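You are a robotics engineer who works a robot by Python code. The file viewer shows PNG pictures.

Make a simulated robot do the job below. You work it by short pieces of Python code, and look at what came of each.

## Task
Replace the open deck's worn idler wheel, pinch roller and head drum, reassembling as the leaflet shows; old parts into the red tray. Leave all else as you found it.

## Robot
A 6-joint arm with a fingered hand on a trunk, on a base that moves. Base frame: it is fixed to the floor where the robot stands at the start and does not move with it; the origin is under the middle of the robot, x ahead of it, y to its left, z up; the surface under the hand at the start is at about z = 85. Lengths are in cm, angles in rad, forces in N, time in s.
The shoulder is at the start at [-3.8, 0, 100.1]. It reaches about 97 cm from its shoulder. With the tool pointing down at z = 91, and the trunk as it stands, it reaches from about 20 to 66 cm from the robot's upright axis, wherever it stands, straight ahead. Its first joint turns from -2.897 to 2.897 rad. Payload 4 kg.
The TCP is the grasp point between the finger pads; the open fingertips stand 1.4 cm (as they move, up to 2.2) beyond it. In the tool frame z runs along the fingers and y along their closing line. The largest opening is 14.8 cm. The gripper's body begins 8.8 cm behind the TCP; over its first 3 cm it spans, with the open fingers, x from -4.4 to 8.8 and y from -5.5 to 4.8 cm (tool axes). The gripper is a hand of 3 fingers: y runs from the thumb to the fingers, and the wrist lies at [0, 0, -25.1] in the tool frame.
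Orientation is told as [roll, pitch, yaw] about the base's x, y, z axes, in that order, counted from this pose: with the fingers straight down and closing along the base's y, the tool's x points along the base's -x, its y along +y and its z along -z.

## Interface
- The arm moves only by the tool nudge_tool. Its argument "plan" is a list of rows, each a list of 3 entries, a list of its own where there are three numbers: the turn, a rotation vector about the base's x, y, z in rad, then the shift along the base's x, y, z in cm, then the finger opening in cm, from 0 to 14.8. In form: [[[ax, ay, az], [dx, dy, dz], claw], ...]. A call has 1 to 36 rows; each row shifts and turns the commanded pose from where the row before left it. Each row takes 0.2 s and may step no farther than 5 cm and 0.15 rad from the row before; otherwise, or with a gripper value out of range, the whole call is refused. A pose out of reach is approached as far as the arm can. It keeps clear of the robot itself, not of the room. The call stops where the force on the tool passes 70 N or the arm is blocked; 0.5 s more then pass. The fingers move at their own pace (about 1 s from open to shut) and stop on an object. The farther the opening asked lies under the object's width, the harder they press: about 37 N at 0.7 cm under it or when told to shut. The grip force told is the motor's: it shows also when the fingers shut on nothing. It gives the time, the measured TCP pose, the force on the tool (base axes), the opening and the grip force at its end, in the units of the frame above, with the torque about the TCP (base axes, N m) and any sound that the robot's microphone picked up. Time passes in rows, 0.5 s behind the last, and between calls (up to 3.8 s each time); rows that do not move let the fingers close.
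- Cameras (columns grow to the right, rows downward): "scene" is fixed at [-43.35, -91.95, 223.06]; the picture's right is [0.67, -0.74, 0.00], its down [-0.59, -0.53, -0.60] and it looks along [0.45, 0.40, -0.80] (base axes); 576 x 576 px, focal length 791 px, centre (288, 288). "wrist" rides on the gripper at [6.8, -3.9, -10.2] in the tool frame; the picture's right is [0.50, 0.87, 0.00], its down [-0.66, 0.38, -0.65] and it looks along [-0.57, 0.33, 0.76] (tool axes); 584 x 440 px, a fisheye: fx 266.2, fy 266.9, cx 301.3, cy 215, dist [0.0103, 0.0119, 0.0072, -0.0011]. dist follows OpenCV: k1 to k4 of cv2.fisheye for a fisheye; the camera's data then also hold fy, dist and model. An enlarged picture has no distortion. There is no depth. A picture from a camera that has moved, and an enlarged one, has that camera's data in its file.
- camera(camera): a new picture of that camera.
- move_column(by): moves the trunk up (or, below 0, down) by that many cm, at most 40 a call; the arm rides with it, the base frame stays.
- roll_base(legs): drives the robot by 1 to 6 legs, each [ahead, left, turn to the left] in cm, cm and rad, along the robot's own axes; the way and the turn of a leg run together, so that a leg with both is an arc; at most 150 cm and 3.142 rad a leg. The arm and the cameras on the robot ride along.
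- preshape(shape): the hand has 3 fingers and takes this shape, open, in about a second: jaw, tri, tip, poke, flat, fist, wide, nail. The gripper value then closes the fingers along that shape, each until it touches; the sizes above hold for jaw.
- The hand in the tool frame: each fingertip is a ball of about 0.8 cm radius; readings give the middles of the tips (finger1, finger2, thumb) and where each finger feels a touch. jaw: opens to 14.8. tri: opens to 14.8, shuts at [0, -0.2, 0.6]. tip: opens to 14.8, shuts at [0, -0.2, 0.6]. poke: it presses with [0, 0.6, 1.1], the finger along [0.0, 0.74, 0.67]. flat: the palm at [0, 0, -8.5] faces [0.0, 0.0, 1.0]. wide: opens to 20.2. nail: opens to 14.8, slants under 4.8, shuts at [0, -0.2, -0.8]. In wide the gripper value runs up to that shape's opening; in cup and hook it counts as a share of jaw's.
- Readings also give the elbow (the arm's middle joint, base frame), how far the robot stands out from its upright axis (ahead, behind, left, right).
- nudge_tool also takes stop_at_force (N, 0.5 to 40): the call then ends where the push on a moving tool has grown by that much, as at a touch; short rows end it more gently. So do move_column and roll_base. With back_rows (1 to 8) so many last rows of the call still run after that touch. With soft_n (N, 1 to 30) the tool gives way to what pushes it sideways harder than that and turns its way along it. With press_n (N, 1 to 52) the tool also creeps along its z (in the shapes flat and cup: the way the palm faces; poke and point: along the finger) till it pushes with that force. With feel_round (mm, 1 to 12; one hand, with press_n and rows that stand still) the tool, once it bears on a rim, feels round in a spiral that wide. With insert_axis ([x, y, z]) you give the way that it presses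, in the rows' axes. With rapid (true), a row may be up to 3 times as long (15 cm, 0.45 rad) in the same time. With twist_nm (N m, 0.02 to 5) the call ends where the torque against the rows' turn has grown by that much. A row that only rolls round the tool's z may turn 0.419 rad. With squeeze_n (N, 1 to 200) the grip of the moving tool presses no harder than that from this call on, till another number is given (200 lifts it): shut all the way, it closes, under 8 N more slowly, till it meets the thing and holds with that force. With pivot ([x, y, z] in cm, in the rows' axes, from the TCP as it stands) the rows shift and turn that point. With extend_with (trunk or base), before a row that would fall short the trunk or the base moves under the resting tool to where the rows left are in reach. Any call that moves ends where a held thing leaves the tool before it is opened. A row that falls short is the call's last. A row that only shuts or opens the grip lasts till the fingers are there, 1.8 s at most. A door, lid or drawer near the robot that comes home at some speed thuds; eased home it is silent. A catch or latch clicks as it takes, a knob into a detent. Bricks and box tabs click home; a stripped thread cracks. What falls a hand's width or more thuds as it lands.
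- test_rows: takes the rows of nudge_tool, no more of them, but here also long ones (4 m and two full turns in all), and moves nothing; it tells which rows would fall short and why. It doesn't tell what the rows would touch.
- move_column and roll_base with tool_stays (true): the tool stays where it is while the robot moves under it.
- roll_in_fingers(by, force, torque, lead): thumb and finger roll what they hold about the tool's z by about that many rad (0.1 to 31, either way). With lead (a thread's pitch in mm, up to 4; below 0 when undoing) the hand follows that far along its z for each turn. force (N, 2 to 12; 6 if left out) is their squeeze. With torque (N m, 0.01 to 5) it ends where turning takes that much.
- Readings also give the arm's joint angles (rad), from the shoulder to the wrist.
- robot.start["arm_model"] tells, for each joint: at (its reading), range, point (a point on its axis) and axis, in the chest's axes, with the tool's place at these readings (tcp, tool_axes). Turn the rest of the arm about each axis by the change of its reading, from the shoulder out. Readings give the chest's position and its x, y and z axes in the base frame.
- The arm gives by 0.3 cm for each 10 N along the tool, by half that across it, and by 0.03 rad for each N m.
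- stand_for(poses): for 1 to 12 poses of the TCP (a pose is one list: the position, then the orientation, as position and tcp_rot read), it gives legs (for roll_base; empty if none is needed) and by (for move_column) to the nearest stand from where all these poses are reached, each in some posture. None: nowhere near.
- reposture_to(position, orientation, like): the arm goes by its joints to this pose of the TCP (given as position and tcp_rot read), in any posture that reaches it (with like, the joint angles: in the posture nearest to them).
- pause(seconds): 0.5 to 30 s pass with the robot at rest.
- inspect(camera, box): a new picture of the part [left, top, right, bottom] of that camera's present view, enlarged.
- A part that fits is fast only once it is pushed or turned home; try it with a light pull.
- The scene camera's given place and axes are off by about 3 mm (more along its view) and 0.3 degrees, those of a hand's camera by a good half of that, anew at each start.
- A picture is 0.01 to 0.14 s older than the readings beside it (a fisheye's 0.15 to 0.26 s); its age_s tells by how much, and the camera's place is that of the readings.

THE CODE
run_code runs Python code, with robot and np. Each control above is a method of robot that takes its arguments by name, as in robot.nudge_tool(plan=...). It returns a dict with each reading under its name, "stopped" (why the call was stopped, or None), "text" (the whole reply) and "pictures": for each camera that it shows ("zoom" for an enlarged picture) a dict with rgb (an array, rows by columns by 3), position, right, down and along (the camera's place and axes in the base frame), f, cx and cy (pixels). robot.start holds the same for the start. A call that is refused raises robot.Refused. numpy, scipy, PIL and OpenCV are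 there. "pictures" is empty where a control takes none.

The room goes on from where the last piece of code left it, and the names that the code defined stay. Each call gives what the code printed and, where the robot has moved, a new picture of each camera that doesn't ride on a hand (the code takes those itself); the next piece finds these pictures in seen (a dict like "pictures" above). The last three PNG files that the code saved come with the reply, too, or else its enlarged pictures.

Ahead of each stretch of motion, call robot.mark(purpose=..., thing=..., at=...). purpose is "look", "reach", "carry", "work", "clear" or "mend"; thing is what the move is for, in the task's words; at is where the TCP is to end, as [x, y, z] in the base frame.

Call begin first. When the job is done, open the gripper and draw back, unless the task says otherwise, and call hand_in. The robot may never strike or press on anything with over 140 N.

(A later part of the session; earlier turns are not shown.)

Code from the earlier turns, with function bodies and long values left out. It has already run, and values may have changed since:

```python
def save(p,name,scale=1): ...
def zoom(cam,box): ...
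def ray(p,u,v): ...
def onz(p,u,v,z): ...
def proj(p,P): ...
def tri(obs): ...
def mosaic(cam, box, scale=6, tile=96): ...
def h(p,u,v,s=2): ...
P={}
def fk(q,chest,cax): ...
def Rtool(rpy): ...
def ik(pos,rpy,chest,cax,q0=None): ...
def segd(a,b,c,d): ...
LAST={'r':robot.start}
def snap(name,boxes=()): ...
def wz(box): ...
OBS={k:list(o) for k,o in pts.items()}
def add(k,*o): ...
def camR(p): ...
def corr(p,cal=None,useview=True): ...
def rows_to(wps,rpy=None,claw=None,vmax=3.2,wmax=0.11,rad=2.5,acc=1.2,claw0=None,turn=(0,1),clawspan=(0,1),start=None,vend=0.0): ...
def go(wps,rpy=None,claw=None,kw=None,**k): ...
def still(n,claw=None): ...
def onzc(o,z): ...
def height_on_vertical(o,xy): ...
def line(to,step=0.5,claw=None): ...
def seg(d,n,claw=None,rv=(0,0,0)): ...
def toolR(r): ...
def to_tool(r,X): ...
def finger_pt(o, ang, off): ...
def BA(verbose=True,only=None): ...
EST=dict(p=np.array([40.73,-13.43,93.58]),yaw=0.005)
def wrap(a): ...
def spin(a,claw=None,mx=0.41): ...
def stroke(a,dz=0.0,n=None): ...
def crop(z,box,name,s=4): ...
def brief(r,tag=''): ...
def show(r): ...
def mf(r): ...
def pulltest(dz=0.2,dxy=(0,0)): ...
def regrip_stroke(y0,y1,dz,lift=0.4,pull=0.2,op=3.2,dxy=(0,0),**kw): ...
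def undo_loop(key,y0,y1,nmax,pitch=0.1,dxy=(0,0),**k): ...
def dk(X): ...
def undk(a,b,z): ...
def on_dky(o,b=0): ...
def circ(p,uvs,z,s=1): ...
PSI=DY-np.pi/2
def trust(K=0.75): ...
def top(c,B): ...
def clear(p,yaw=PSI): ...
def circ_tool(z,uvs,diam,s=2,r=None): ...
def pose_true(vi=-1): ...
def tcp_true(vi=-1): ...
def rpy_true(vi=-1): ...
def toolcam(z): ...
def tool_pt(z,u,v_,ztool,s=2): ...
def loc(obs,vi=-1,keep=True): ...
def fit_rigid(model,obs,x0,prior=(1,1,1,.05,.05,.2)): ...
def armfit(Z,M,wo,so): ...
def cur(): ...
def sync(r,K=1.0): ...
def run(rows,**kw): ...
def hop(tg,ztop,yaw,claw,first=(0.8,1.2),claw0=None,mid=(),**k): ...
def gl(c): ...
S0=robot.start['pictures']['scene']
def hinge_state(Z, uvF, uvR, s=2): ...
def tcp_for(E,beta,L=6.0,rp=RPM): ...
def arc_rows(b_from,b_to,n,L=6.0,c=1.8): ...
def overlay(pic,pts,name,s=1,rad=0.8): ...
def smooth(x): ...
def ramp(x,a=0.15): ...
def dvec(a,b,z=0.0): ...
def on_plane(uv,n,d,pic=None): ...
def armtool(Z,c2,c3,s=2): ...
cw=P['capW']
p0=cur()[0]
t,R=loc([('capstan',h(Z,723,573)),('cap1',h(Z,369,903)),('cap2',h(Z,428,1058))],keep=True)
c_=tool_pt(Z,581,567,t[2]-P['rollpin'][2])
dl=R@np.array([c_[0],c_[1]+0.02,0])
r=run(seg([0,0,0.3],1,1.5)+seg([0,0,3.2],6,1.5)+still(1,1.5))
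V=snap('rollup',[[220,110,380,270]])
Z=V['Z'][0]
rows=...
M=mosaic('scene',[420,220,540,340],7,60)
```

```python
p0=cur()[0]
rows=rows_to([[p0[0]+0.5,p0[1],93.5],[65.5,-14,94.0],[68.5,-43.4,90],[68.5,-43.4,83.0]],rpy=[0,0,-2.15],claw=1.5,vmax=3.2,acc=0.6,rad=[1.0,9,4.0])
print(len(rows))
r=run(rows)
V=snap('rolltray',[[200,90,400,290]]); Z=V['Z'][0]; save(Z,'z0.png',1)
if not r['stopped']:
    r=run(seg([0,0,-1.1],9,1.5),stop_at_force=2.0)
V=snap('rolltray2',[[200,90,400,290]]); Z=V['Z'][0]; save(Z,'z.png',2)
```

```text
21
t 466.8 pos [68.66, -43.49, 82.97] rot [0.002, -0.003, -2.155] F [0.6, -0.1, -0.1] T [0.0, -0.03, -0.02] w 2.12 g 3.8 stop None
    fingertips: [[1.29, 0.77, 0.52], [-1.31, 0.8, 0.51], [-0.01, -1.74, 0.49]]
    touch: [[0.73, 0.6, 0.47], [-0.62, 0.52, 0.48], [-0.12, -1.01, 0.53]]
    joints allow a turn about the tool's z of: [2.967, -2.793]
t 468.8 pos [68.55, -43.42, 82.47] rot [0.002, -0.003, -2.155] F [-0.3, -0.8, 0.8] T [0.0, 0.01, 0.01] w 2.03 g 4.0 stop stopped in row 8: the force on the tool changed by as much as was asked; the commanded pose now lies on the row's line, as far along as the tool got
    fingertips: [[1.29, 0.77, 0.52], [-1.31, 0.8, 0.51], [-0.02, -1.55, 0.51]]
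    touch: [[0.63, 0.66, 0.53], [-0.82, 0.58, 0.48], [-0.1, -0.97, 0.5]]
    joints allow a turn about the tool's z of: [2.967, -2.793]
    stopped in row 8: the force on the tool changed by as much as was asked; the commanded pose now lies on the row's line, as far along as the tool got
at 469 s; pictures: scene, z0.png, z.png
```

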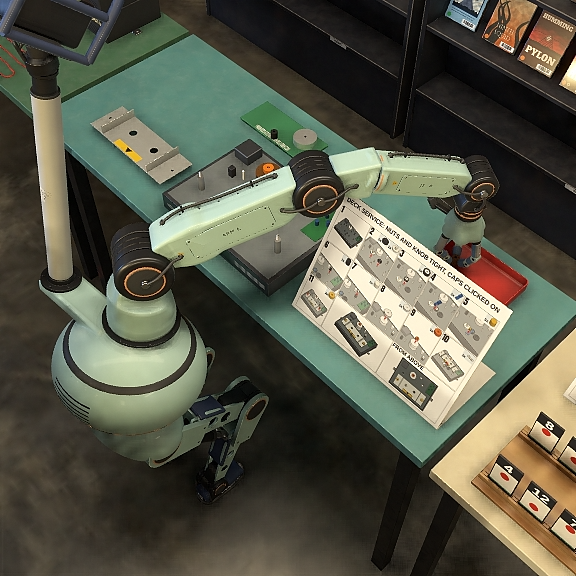

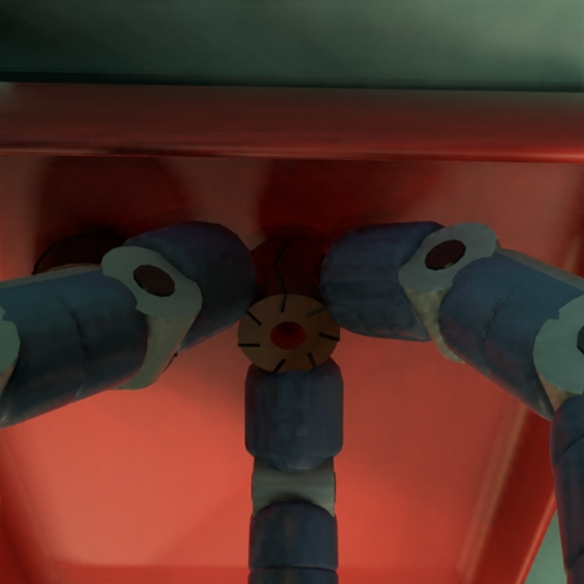

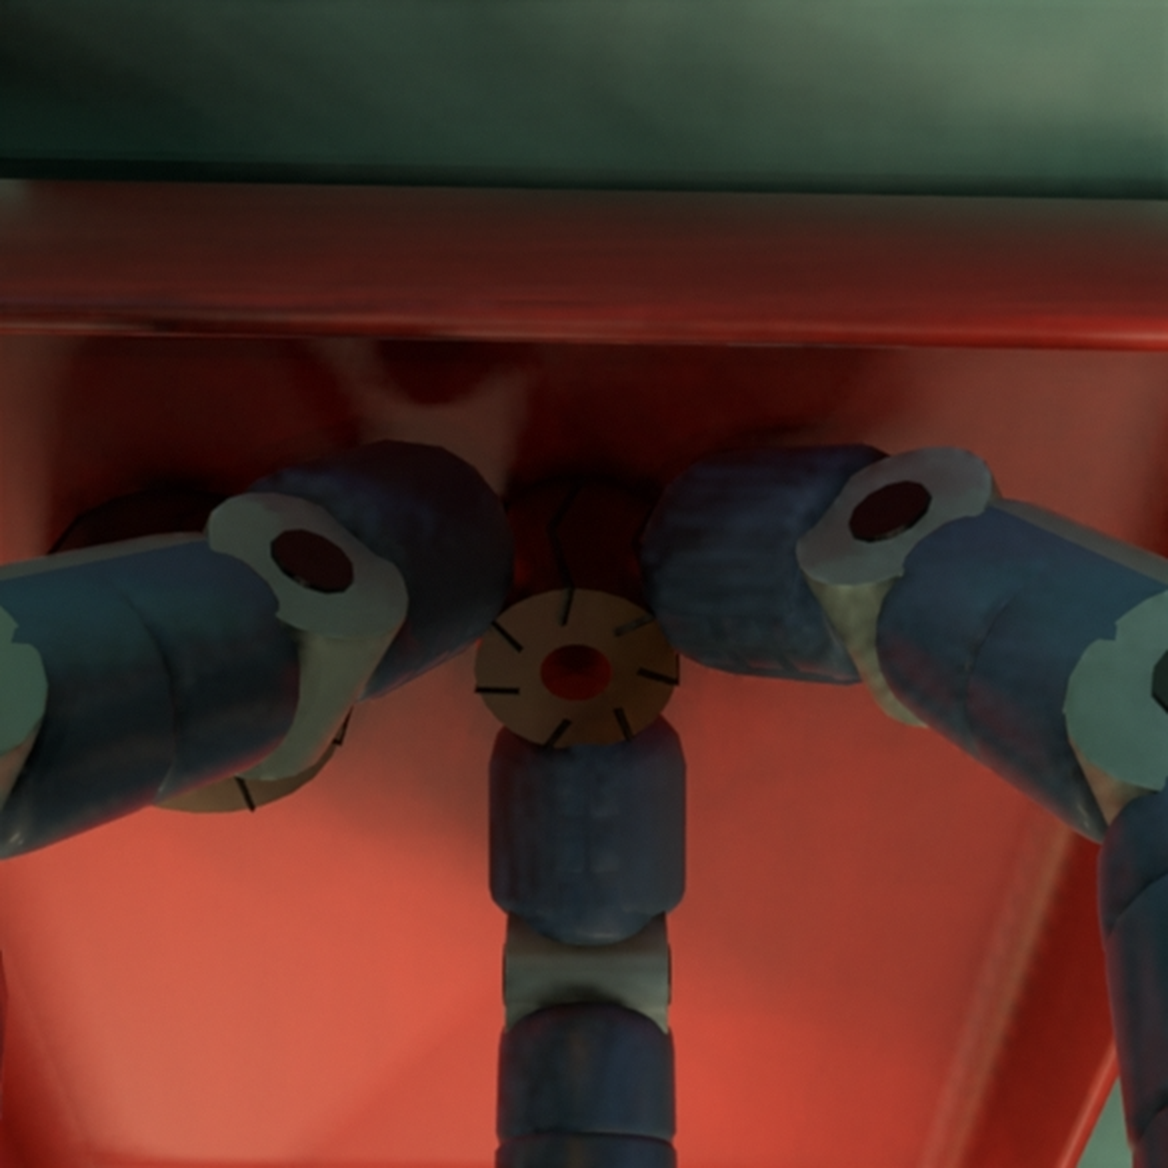

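```python
import inspect as _i
print(cur())
print({k:np.round(v,2) for k,v in P.items()})
```

```text
(array([ 68.55, -43.42,  82.47]), array([ 0.  , -0.  , -2.15]))
{'nutR': array([ 40.64, -13.45,  90.77]), 'nutL': array([42.8 , 13.42, 90.76]), 'knob': array([54.75,  2.46, 90.74]), 'capW': array([52.07, -8.35, 89.6 ]), 'plateFR': array([ 35.36, -14.74,  89.37]), 'plateBR': array([ 45.69, -15.56,  89.37]), 'plateFL': array([37.77, 15.5 , 89.37]), 'ribR_F_top': array([35.82, -9.22, 91.74]), 'ribR_B_top': array([ 46.13, -10.02,  91.73]), 'ribL_F_top': array([37.35, 10.  , 91.74]), 'holeR': array([42.33, -4.59, 89.36]), 'holeL': array([43.05,  4.38, 89.36]), 'pinL': array([51.89,  8.18, 87.76]), 'newdrum': array([75.34,  8.79, 82.78]), 'newidler': array([74.27, 21.86, 82.14]), 'matFR': array([68.92,  4.45, 80.72]), 'matBR': array([78.74,  3.66, 80.72]), 'pcbFL': array([ 48.75, -13.13,  85.32]), 'pcbFR': array([ 48.34, -18.03,  85.32]), 'tri_tip': array([36.96,  0.37, 89.38]), 'pinR': array([51.02, -2.76, 87.76]), 'newroller': array([71.26, 16.  , 82.95]), 'tri_L': array([38.5 ,  1.27, 89.38]), 'tri_R': array([38.35, -0.73, 89.37]), 'lab_BL': array([39.11,  5.2 , 89.38]), 'lab_FL': array([37.17,  5.36, 89.37]), 'lab_BR': array([38.32, -4.71, 89.38]), 'lab_FR': array([36.38, -4.53, 89.38]), 'plateBL': array([48.07, 14.69, 89.37]), 'cap1': array([ 52.55, -14.89,  86.72]), 'cap2': array([ 55.92, -15.15,  86.72]), 'capstan': array([53.45, -8.45, 88.29]), 'matBL': array([80.75, 27.4 , 80.72]), 'matFL': array([70.87, 28.15, 80.72]), 'parkR': array([44.58, 31.72, 81.38]), 'capY': array([38.29,  0.32, 88.27]), 'spW': array([43.07,  4.4 , 87.97]), 'spB': array([42.38, -4.55, 87.96]), 'frontpin': array([38.23,  0.28, 87.91]), 'arm_c1': array([37.28,  1.38, 86.95]), 'arm_c2': array([37.11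, -0.61, 86.97]), 'idlerpin': array([43.23, -0.13, 87.53]), 'capYpark': array([45.46,  8.81, 86.38]), 'held_idler': array([43.3 , -0.  , 89.46]), 'armhA': array([41.07, -8.97, 85.45]), 'armp1': array([40.05, -7.98, 85.45]), 'armp2': array([39.9 , -9.91, 85.45]), 'rollpin': array([51.95, -8.27, 89.2 ]), 'capWpark': array([46.95, -8.06, 86.4 ])}
at 469 s; pictures: none, as the robot has not moved
```

```python
print(proj(S0,np.array([P['newroller'],P['newdrum'],[68.55,-43.42,82.5]])))
u,v=proj(S0,P['newroller'])
M=mosaic('scene',[int(u)-30,int(v)-30,int(u)+30,int(v)+30],12,64);save(M,'a.png')
r=robot.camera(camera='scene');save(r['pictures']['scene'],'b.png',2)
print(clear([71.26,16,82.3]));print(clear([68,-15,93],-1.9))
print(robot.test_rows(plan=[[[0,0,0],[0,0,9],2.9],[[0,0,0.5],[2.7,59.4,0],2.9],[[0,0,0],[0,0,-9.3],2.9]])['text'])
```

```text
[[274.79 131.  ]
 [305.83 136.17]
 [457.14 255.78]]
[71.26, 16, 82.3] q3 1.19 q6 0.45 err 0.00 fore 35.2 upper 33.0 hand 46.1 elbow [ 41.17   4.82 120.75]
[68, -15, 93] q3 1.36 q6 0.11 err 0.00 fore 21.9 upper 30.7 hand 20.8 elbow [ 35.53  -7.92 128.34]
every row is in reach
fingertips at the last pose, as now bent (base frame): [[72.1, 17.2, 81.6], [71.9, 14.6, 81.6], [69.6, 16.1, 81.6]]
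at 469 s; pictures: scene, a.png, b.png
```

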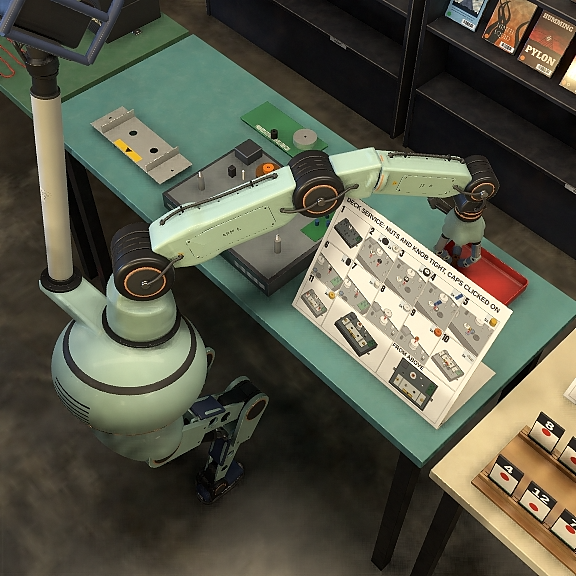

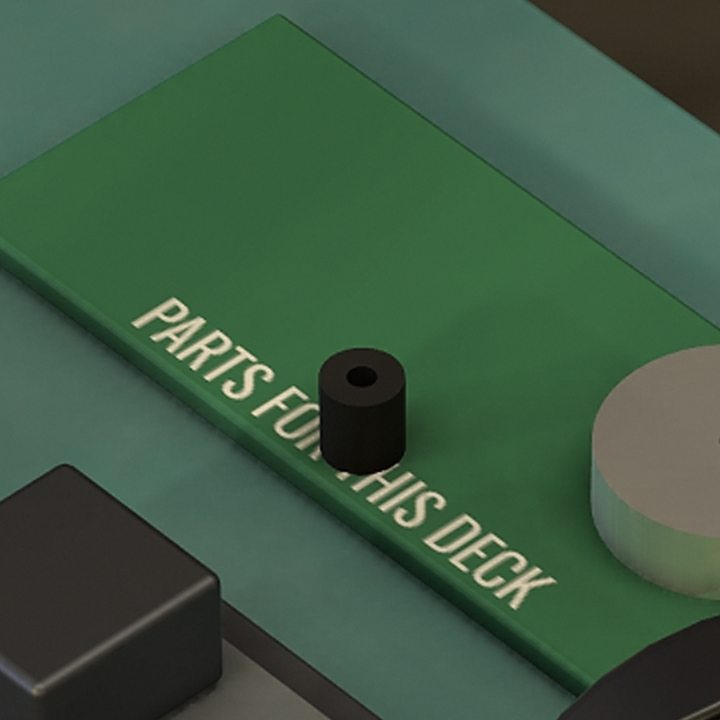

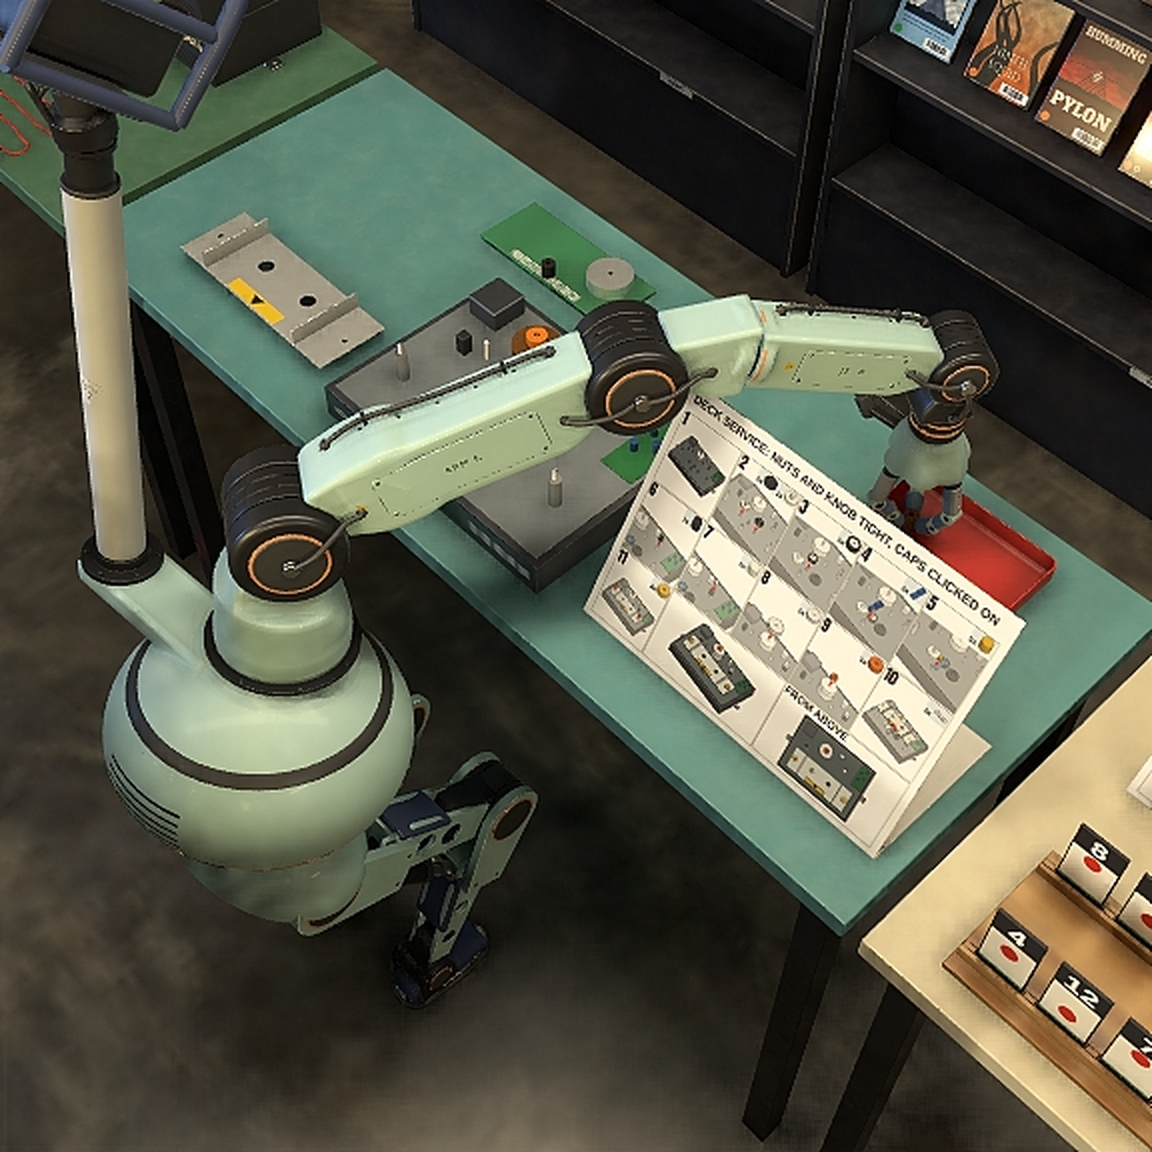

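```python
for z in (82.75,82.95): print(z,onzc((M,(362,376)),z))
print('bottom front',onzc((M,(362,473)),80.75), 'top front',onzc((M,(362,405)),82.75),'l/r',onzc((M,(318,376)),82.75),onzc((M,(406,376)),82.75))
print(dk(P['newroller']),dk(P['newdrum']),undk(19.8,dk(P['newroller'])[1],85))
# transformer corner
for z in (88,88.5,89,89.5): print(z,onzc((M,(219,578)),z),onzc((M,(64,465)),z))
print('base corner',onzc((M,(219,680)),85.2))
R=Rtool([0,0,PSI]);print(R, R@np.array([6.8,-3.9,-10.2]))
print(LAST['r']['text'])
```

```text
Traceback (most recent call last):
  File "code153", line 1, in <module>
    for z in (82.75,82.95): print(z,onzc((M,(362,376)),z))
                                    ~~~~^^^^^^^^^^^^^^^^^
  File "code13", line 5, in onzc
    def onzc(o,z): return onz(corr(o[0]),o[1],o[2],z)
                                              ~^^^
IndexError: tuple index out of range
at 469 s; pictures: none, as the robot has not moved
```

```python
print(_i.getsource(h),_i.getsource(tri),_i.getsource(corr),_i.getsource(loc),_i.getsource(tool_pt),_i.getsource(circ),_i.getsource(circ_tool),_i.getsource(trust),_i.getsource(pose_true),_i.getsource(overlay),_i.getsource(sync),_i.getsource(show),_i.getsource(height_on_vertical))
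for z in (82.75,82.95): print(z,onzc((M,362,376),z))
print('bottom front',onzc((M,362,473),80.75), 'top front',onzc((M,362,405),82.75),'l/r',onzc((M,318,376),82.75),onzc((M,406,376),82.75))
print(dk(P['newroller']),dk(P['newdrum']),undk(19.8,dk(P['newroller'])[1],85))
for z in (88,88.5,89,89.5): print(z,onzc((M,219,578),z),onzc((M,64,465),z))
print('base corner',onzc((M,219,680),85.2))
R=Rtool([0,0,PSI]);print(R, R@np.array([6.8,-3.9,-10.2]))
print(LAST['r']['text'])
```

```text
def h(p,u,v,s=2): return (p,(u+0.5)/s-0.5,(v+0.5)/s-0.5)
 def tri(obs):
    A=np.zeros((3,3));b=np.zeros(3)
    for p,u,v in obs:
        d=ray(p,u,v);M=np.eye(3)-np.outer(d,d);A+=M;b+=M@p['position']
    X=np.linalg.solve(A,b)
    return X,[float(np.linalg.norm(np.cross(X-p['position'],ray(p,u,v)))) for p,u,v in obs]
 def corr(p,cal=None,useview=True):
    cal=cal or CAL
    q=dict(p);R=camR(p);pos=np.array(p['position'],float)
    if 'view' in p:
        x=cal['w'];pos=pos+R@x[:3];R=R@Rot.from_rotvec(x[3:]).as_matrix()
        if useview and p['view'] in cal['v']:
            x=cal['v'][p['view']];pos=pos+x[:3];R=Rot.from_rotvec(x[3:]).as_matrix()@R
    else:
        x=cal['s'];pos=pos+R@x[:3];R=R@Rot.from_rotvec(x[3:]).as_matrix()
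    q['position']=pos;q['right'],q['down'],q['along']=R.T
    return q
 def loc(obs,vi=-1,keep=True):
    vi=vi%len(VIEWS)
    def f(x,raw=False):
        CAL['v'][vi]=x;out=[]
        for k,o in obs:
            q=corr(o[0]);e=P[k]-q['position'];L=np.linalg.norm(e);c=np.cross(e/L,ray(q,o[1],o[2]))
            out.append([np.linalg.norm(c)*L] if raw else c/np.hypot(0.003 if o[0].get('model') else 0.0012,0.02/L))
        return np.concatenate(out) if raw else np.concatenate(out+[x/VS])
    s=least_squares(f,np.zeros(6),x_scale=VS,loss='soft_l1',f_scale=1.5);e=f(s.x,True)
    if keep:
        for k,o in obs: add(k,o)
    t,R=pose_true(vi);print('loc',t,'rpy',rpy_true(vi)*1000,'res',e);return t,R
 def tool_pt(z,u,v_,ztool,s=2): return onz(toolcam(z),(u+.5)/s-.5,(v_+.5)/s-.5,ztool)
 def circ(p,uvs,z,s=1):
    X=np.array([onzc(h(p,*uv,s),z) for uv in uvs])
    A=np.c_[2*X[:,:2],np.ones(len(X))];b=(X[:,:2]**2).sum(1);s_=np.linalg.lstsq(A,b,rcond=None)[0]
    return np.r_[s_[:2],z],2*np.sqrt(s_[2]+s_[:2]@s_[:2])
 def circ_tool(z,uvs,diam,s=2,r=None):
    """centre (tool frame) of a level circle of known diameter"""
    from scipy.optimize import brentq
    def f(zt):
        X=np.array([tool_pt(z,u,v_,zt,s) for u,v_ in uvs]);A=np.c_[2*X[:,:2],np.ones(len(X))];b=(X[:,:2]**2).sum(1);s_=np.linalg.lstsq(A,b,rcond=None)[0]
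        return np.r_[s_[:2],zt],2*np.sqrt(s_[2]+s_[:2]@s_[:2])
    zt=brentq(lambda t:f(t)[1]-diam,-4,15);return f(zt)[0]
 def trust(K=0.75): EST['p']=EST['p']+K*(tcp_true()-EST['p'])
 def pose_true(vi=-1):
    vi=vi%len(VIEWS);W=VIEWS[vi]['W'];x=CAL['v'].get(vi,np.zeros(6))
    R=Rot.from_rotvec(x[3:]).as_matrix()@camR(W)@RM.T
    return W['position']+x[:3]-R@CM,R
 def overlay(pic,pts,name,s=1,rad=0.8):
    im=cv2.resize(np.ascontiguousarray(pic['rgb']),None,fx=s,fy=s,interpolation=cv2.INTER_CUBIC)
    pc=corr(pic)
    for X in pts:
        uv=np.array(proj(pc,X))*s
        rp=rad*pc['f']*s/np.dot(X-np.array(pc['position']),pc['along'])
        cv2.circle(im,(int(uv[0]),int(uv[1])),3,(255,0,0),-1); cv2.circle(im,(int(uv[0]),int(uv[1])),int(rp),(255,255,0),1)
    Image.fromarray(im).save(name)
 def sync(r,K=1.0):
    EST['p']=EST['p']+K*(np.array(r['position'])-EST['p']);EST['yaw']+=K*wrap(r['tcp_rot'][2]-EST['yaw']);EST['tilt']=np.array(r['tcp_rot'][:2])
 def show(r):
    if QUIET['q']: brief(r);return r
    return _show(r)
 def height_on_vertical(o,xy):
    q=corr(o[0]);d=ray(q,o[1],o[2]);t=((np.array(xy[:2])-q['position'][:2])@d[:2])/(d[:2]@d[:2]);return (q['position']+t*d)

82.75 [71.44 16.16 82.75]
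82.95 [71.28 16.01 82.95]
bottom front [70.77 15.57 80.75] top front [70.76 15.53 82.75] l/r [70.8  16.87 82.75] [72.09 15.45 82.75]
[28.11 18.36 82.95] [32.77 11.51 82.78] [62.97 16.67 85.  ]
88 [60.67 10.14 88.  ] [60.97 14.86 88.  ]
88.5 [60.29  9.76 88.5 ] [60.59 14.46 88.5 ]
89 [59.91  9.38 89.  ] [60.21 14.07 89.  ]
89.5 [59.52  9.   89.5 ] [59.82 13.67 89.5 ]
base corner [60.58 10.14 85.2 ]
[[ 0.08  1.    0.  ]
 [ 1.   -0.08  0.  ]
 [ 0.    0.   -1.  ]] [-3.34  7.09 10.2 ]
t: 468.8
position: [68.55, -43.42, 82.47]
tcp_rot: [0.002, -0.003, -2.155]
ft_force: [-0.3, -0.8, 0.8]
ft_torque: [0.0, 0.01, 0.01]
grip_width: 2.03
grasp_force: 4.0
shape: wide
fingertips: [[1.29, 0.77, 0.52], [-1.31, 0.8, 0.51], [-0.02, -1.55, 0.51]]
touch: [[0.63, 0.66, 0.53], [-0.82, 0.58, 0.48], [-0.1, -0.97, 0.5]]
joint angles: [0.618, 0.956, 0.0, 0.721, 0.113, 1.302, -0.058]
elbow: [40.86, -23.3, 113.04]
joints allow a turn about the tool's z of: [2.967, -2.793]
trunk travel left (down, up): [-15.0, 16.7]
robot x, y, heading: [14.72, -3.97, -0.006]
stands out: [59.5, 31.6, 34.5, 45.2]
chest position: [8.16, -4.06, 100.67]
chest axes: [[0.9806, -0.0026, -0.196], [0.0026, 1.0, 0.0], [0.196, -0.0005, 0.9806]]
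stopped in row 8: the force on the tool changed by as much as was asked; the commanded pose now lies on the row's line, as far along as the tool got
at 469 s; pictures: none, as the robot has not moved
```

```python
robot.mark(purpose="clear",thing="worn pinch roller in the red tray",at=[68.55,-43.42,91])
r=run(still(1,2.4)+still(3,2.9))
print(r.get('touch'),r['grip_width'])
if not r.get('touch') or all(t is None or len(t)==0 for t in r.get('touch')):
    robot.mark(purpose="reach",thing="new pinch roller",at=[71.36,16.08,85.6])
    p,ro=cur()
    rows=seg([0,0,0.7],1,2.9)+seg([0,0,1.3],1,2.9)
    rows+=rows_to([[p[0],p[1],92],[68,-15,93.5],[71.36,16.08,91],[71.36,16.08,85.6]],[0,0,PSI],3.0,start=(p+[0,0,2.0],ro),claw0=2.9,rad=[4,10,4],vmax=4.2,acc=1.2,turn=(0.15,0.8))
    print(len(rows))
    r=run(rows)
    v=snap('newroller_hover',[[220,110,380,270],[200,150,400,350]])
    save(v['W'],'a.png',2);save(v['Z'][0],'b.png',2);save(v['Z'][1],'c.png',2)
```

```text
t 470.1 pos [68.55, -43.42, 82.43] rot [0.002, -0.003, -2.155] F [0.2, -0.7, 0.1] T [0.03, 0.02, 0.03] w 2.82 g 0.1 stop None
    mean force: [-0.05, -0.04, 0.36]
    fingertips: [[1.9, 1.11, 0.56], [-1.86, 1.08, 0.61], [0.0, -2.25, 0.59]]
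    joints allow a turn about the tool's z of: [2.967, -2.793]
None 2.82
23
t 475.0 pos [71.46, 16.04, 85.63] rot [-0.004, 0.003, -1.655] F [0.7, 0.5, 0.4] T [0.01, 0.0, 0.01] w 2.87 g 0.1 stop None
    fingertips: [[2.01, 1.04, 0.62], [-1.96, 1.12, 0.63], [-0.05, -2.3, 0.61]]
    joints allow a turn about the tool's z of: [2.443, -3.316]
at 475 s; pictures: scene, a.png, b.png, c.png
```

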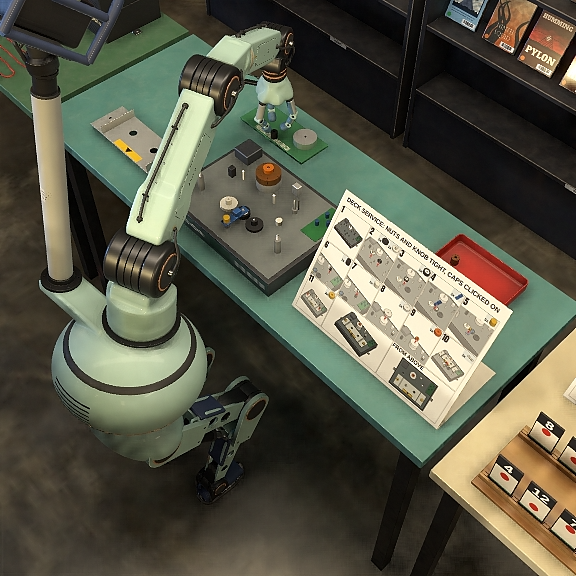

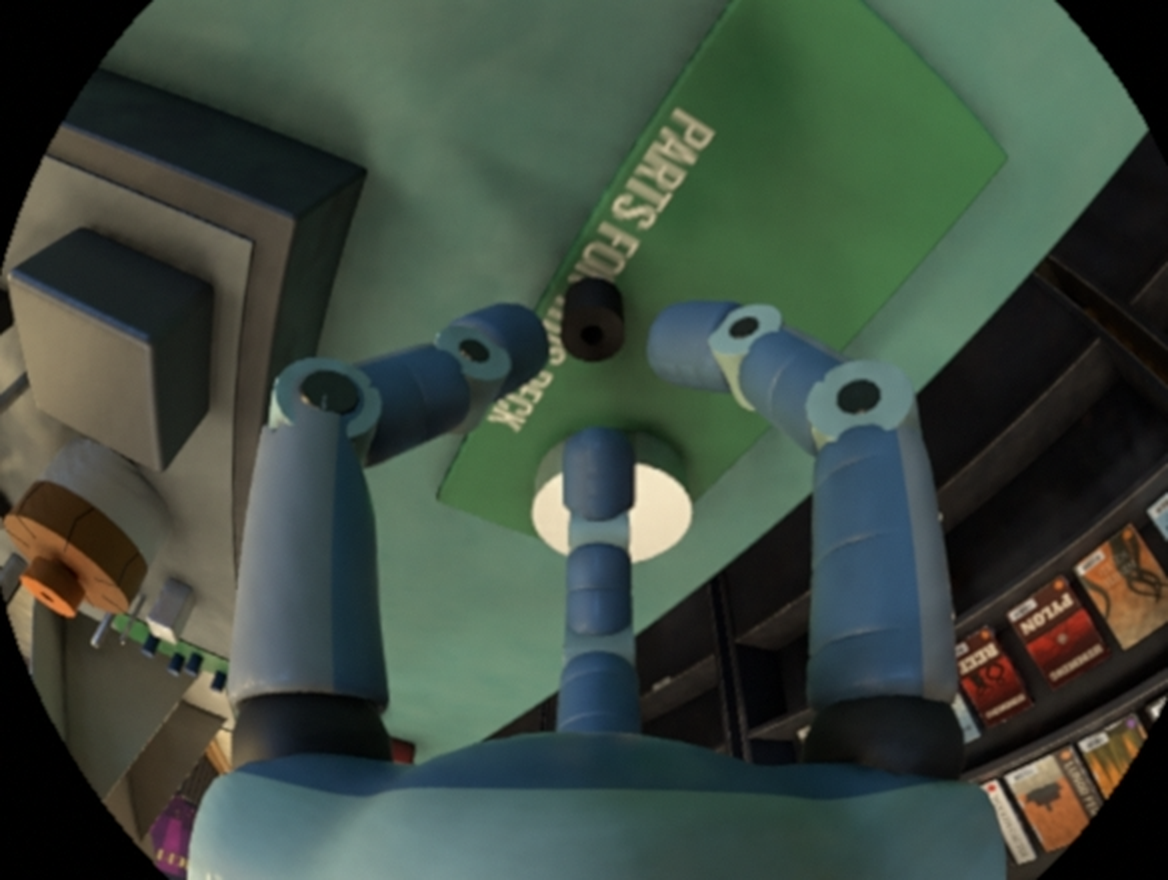

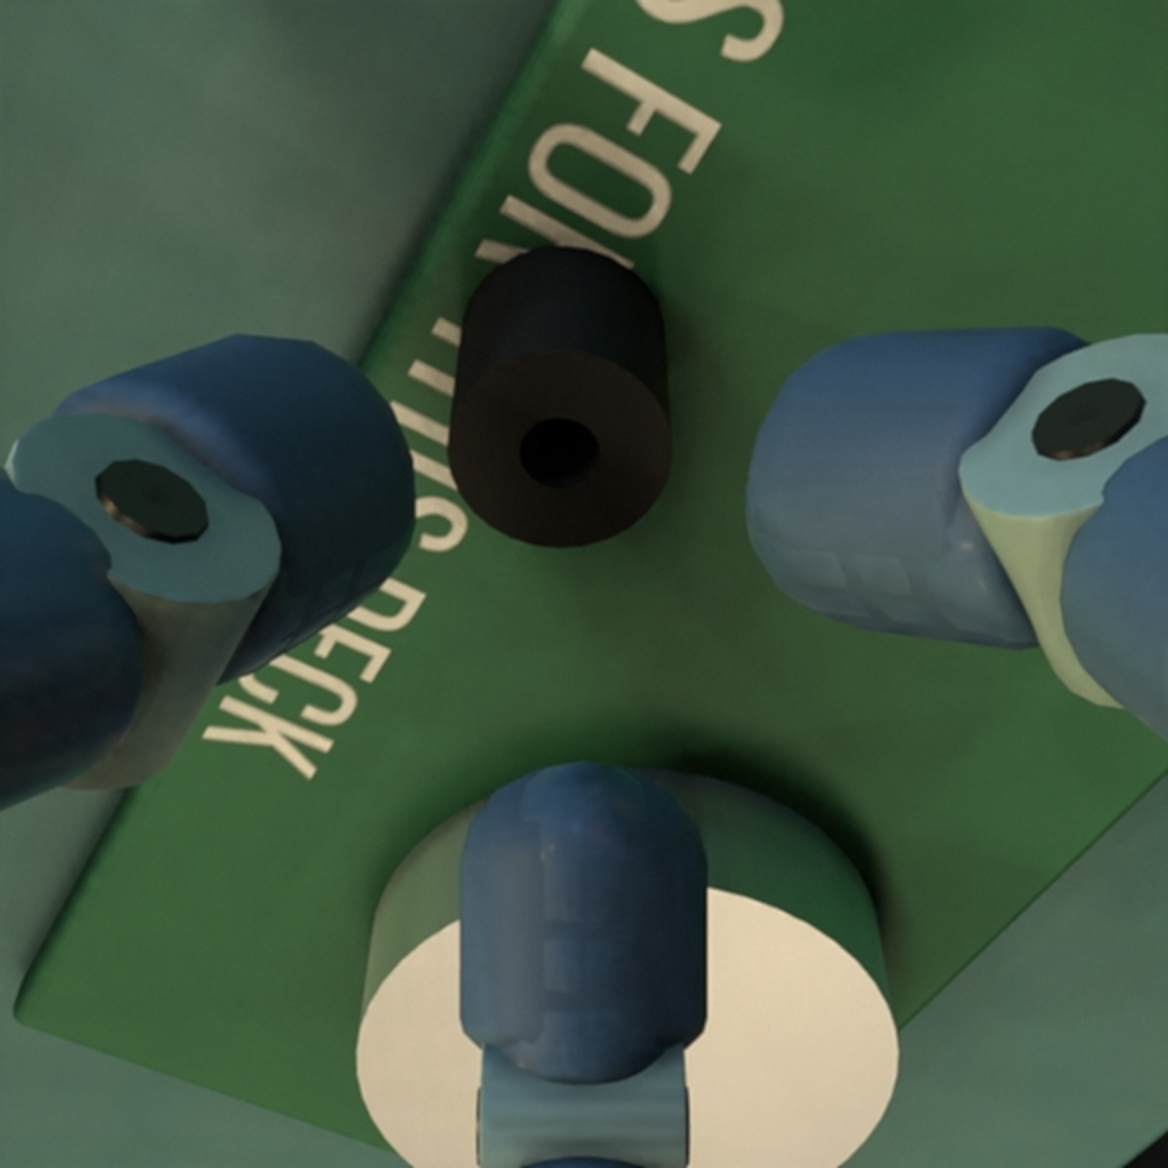

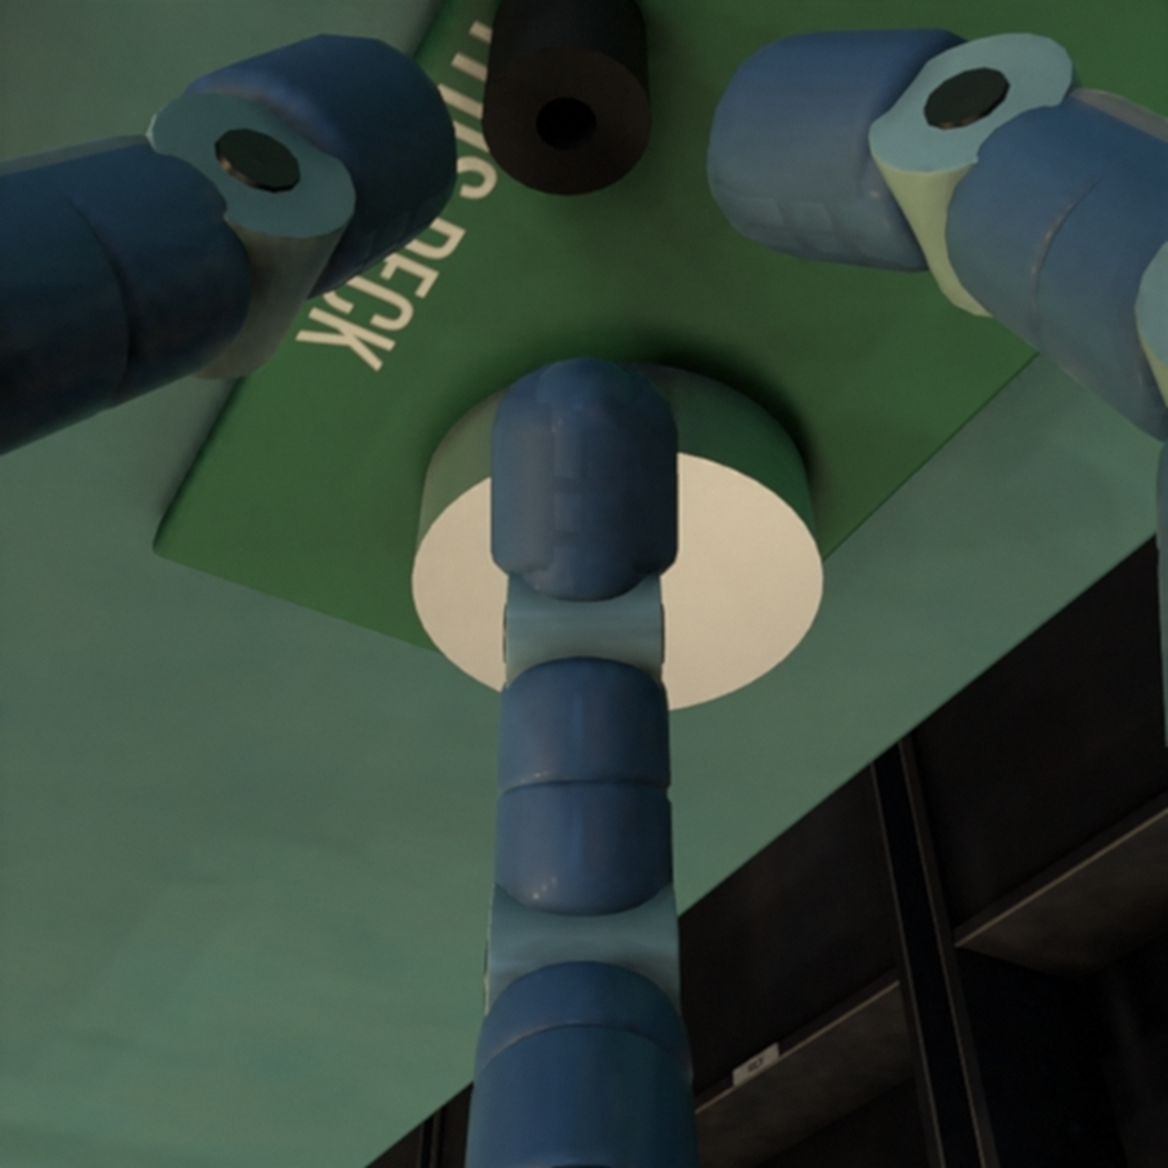

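```python
Z=v['Z'][0]
o1=h(Z,560,452);o2=(corr(M),362,376)
X,e=tri([(corr(Z),o1[1],o1[2]),o2]);print(X,e)
for z in (82.75,82.85,82.95): print(z,onzc(o1,z))
pts=[(448,450),(671,450),(560,547),(560,351),(480,518),(640,518)]
print(circ(Z,pts,82.85,2))
print('tool',tool_pt(Z,560,452,85.63-82.8), 'by diam',circ_tool(Z,pts,1.9))
print(pose_true(), cur())
# drum
print(circ(Z,[(357,1050),(898,1050),(708,887),(460,920),(820,930),(385,975),(880,990)],82.78,2))
```

```text
[71.34 16.18 82.74] [0.10174262258253887, 0.10174262258251088]
82.75 [71.24 16.24 82.75]
82.85 [71.22 16.3  82.85]
82.95 [71.19 16.35 82.95]
(array([71.22, 16.29, 82.85]), np.float64(1.8468584250003226))
tool [ 0.   -0.15  2.83] by diam [-0.09 -0.1   2.98]
(array([71.42, 16.16, 85.48]), array([[ 0.08,  1.  , -0.  ],
       [ 1.  , -0.08,  0.  ],
       [ 0.  , -0.  , -1.  ]])) (array([71.4 , 16.06, 85.61]), array([-0.  ,  0.  , -1.65]))
(array([75.22,  9.34, 82.78]), np.float64(6.048581384343451))
at 475 s; pictures: none, as the robot has not moved
```

```python
robot.mark(purpose="reach",thing="new pinch roller",at=[71.3,16.03,82.48])
r=run(seg([-0.1,-0.02,-1.0],1,2.9)+seg([0,0,-1.1],1,2.9)+seg([0,0,-0.7],1,2.9)+seg([0,0,-0.32],1,2.9)+still(1,2.4)+still(1,2.0)+still(3,1.5),squeeze_n=4)
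print(r.get('touch'))
robot.mark(purpose="carry",thing="new pinch roller",at=[52.1,-8.33,91.7])
r=run(seg([0,0,0.4],1,1.5)+seg([0,0,0.6],1,1.5)+still(1,1.5))
print(r.get('touch'))
v=snap('newroller_held',[[220,110,380,270]]);save(v['Z'][0],'a.png',2)
Mt=mosaic('scene',[425,220,500,295],9,80);save(Mt,'b.png')
```

```text
t 477.8 pos [71.27, 16.09, 82.44] rot [-0.002, 0.005, -1.653] F [0.4, 0.0, -0.7] T [-0.01, -0.01, 0.01] w 1.76 g 3.8 stop None
    mean force: [-0.05, -0.16, -0.18]
    fingertips: [[1.28, 0.68, 0.49], [-1.29, 0.7, 0.49], [0.02, -1.65, 0.42]]
    touch: [[0.76, 0.37, 0.5], [-0.76, 0.38, 0.48], [-0.05, -1.0, 0.46]]
    joints allow a turn about the tool's z of: [2.443, -3.316]
[[0.76, 0.37, 0.5], [-0.76, 0.38, 0.48], [-0.05, -1.0, 0.46]]
t 478.7 pos [71.15, 16.0, 83.36] rot [-0.002, 0.005, -1.653] F [0.6, -0.3, -0.7] T [0.01, -0.01, 0.02] w 1.76 g 4.2 stop None
    fingertips: [[1.28, 0.68, 0.49], [-1.29, 0.7, 0.49], [0.02, -1.65, 0.42]]
    touch: [[0.78, 0.3, 0.42], [-0.72, 0.26, 0.57], [-0.07, -1.03, 0.5]]
    joints allow a turn about the tool's z of: [2.443, -3.316]
[[0.78, 0.3, 0.42], [-0.72, 0.26, 0.57], [-0.07, -1.03, 0.5]]
at 479 s; pictures: scene, a.png, b.png
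```

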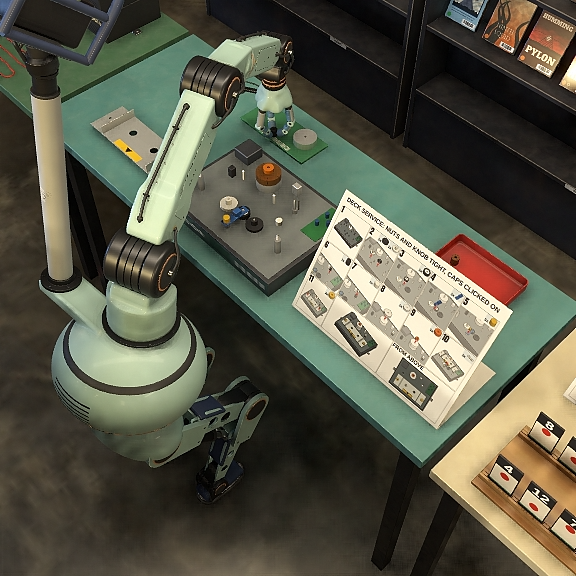

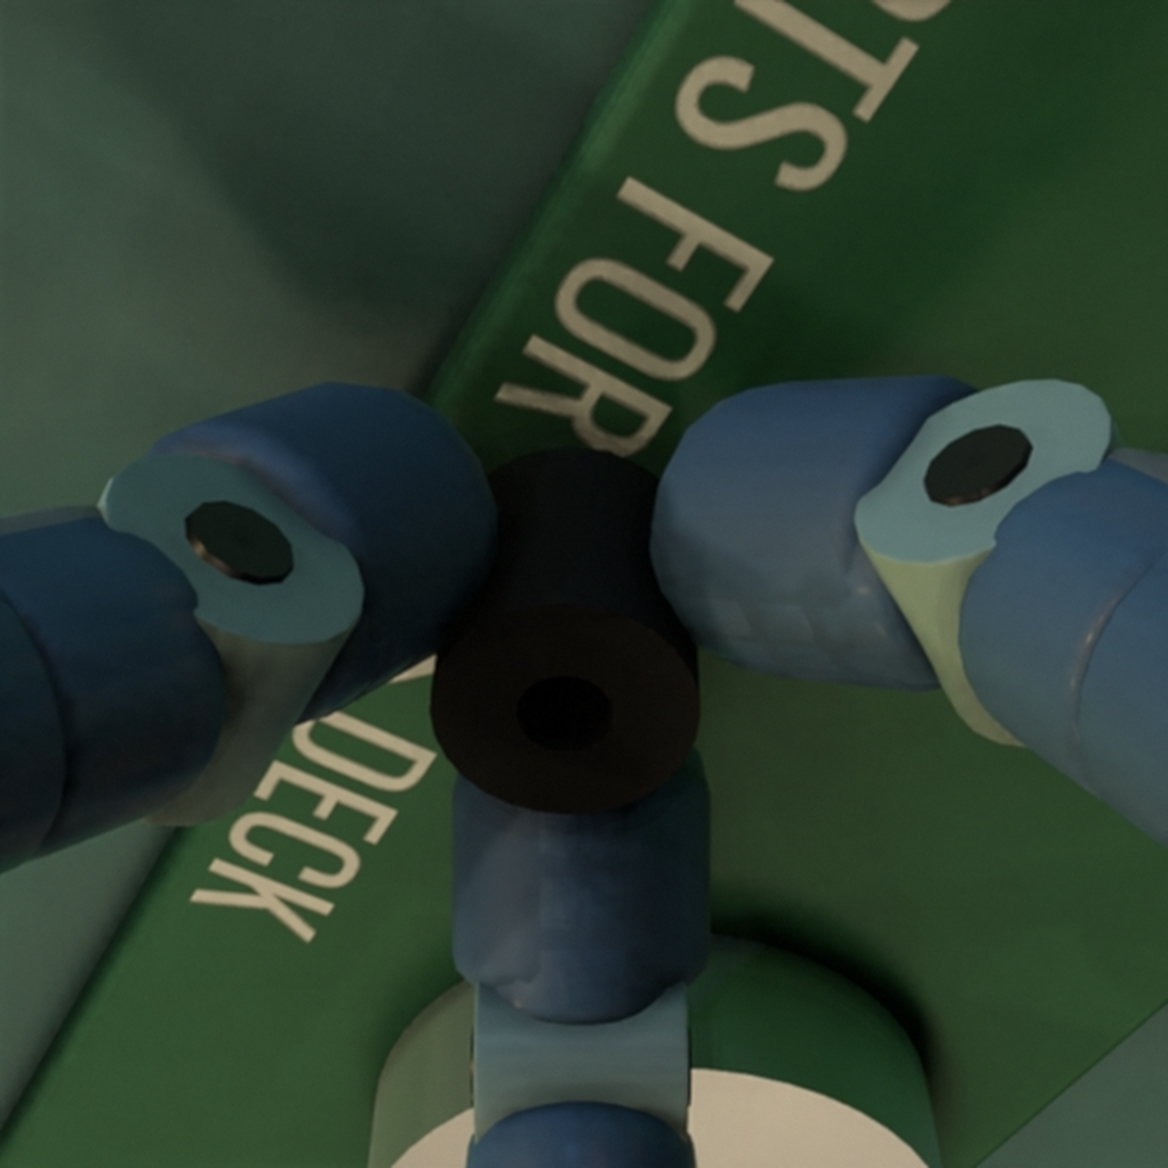

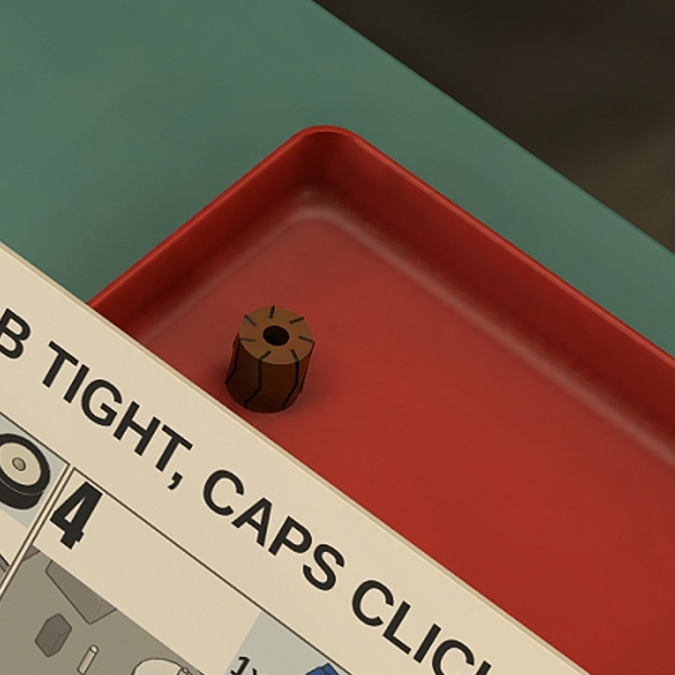

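```python
Z=v['Z'][0]
pts=[(431,705),(699,705),(565,813),(565,605),(470,782),(660,782)]
c=circ_tool(Z,pts,1.87);print('top centre tool',c, tool_pt(Z,564,712,-0.3), tool_pt(Z,567,683,-0.22))
R=Rtool([0,0,PSI]);off=R@np.array([0,-0.1,0])
tg=np.array([52.09,-8.33,91.5])-off;print(tg)
p,ro=cur()
rows=rows_to([[p[0],p[1],93.5],[tg[0],tg[1],93.5],tg],[0,0,PSI],1.5,rad=[5,1.8],vmax=2.4,acc=0.45)
print(len(rows))
r=run(rows+still(1,1.5))
print(r.get('touch'))
v=snap('newroller_over_pin',[[220,110,380,270]]);save(v['Z'][0],'a.png',2)
M=mosaic('scene',[260,165,330,235],13,70);save(M,'b.png')
```

```text
top centre tool [-0.04 -0.04 -0.55] [-0.2   0.05 -0.3 ] [-0.02 -0.04 -0.22]
[52.19 -8.34 91.5 ]
23
t 483.7 pos [52.18, -8.16, 91.61] rot [-0.006, 0.001, -1.654] F [-0.9, 0.3, -0.2] T [0.0, 0.0, 0.0] w 1.64 g 4.2 stop None
    fingertips: [[1.28, 0.83, 0.6], [-1.24, 0.76, 0.51], [0.02, -1.65, 0.42]]
    touch: [[0.79, 0.42, 0.63], [-0.85, 0.43, 0.64], [-0.03, -0.92, 0.56]]
    joints allow a turn about the tool's z of: [2.967, -2.967]
[[0.79, 0.42, 0.63], [-0.85, 0.43, 0.64], [-0.03, -0.92, 0.56]]
at 484 s; pictures: scene, a.png, b.png
```

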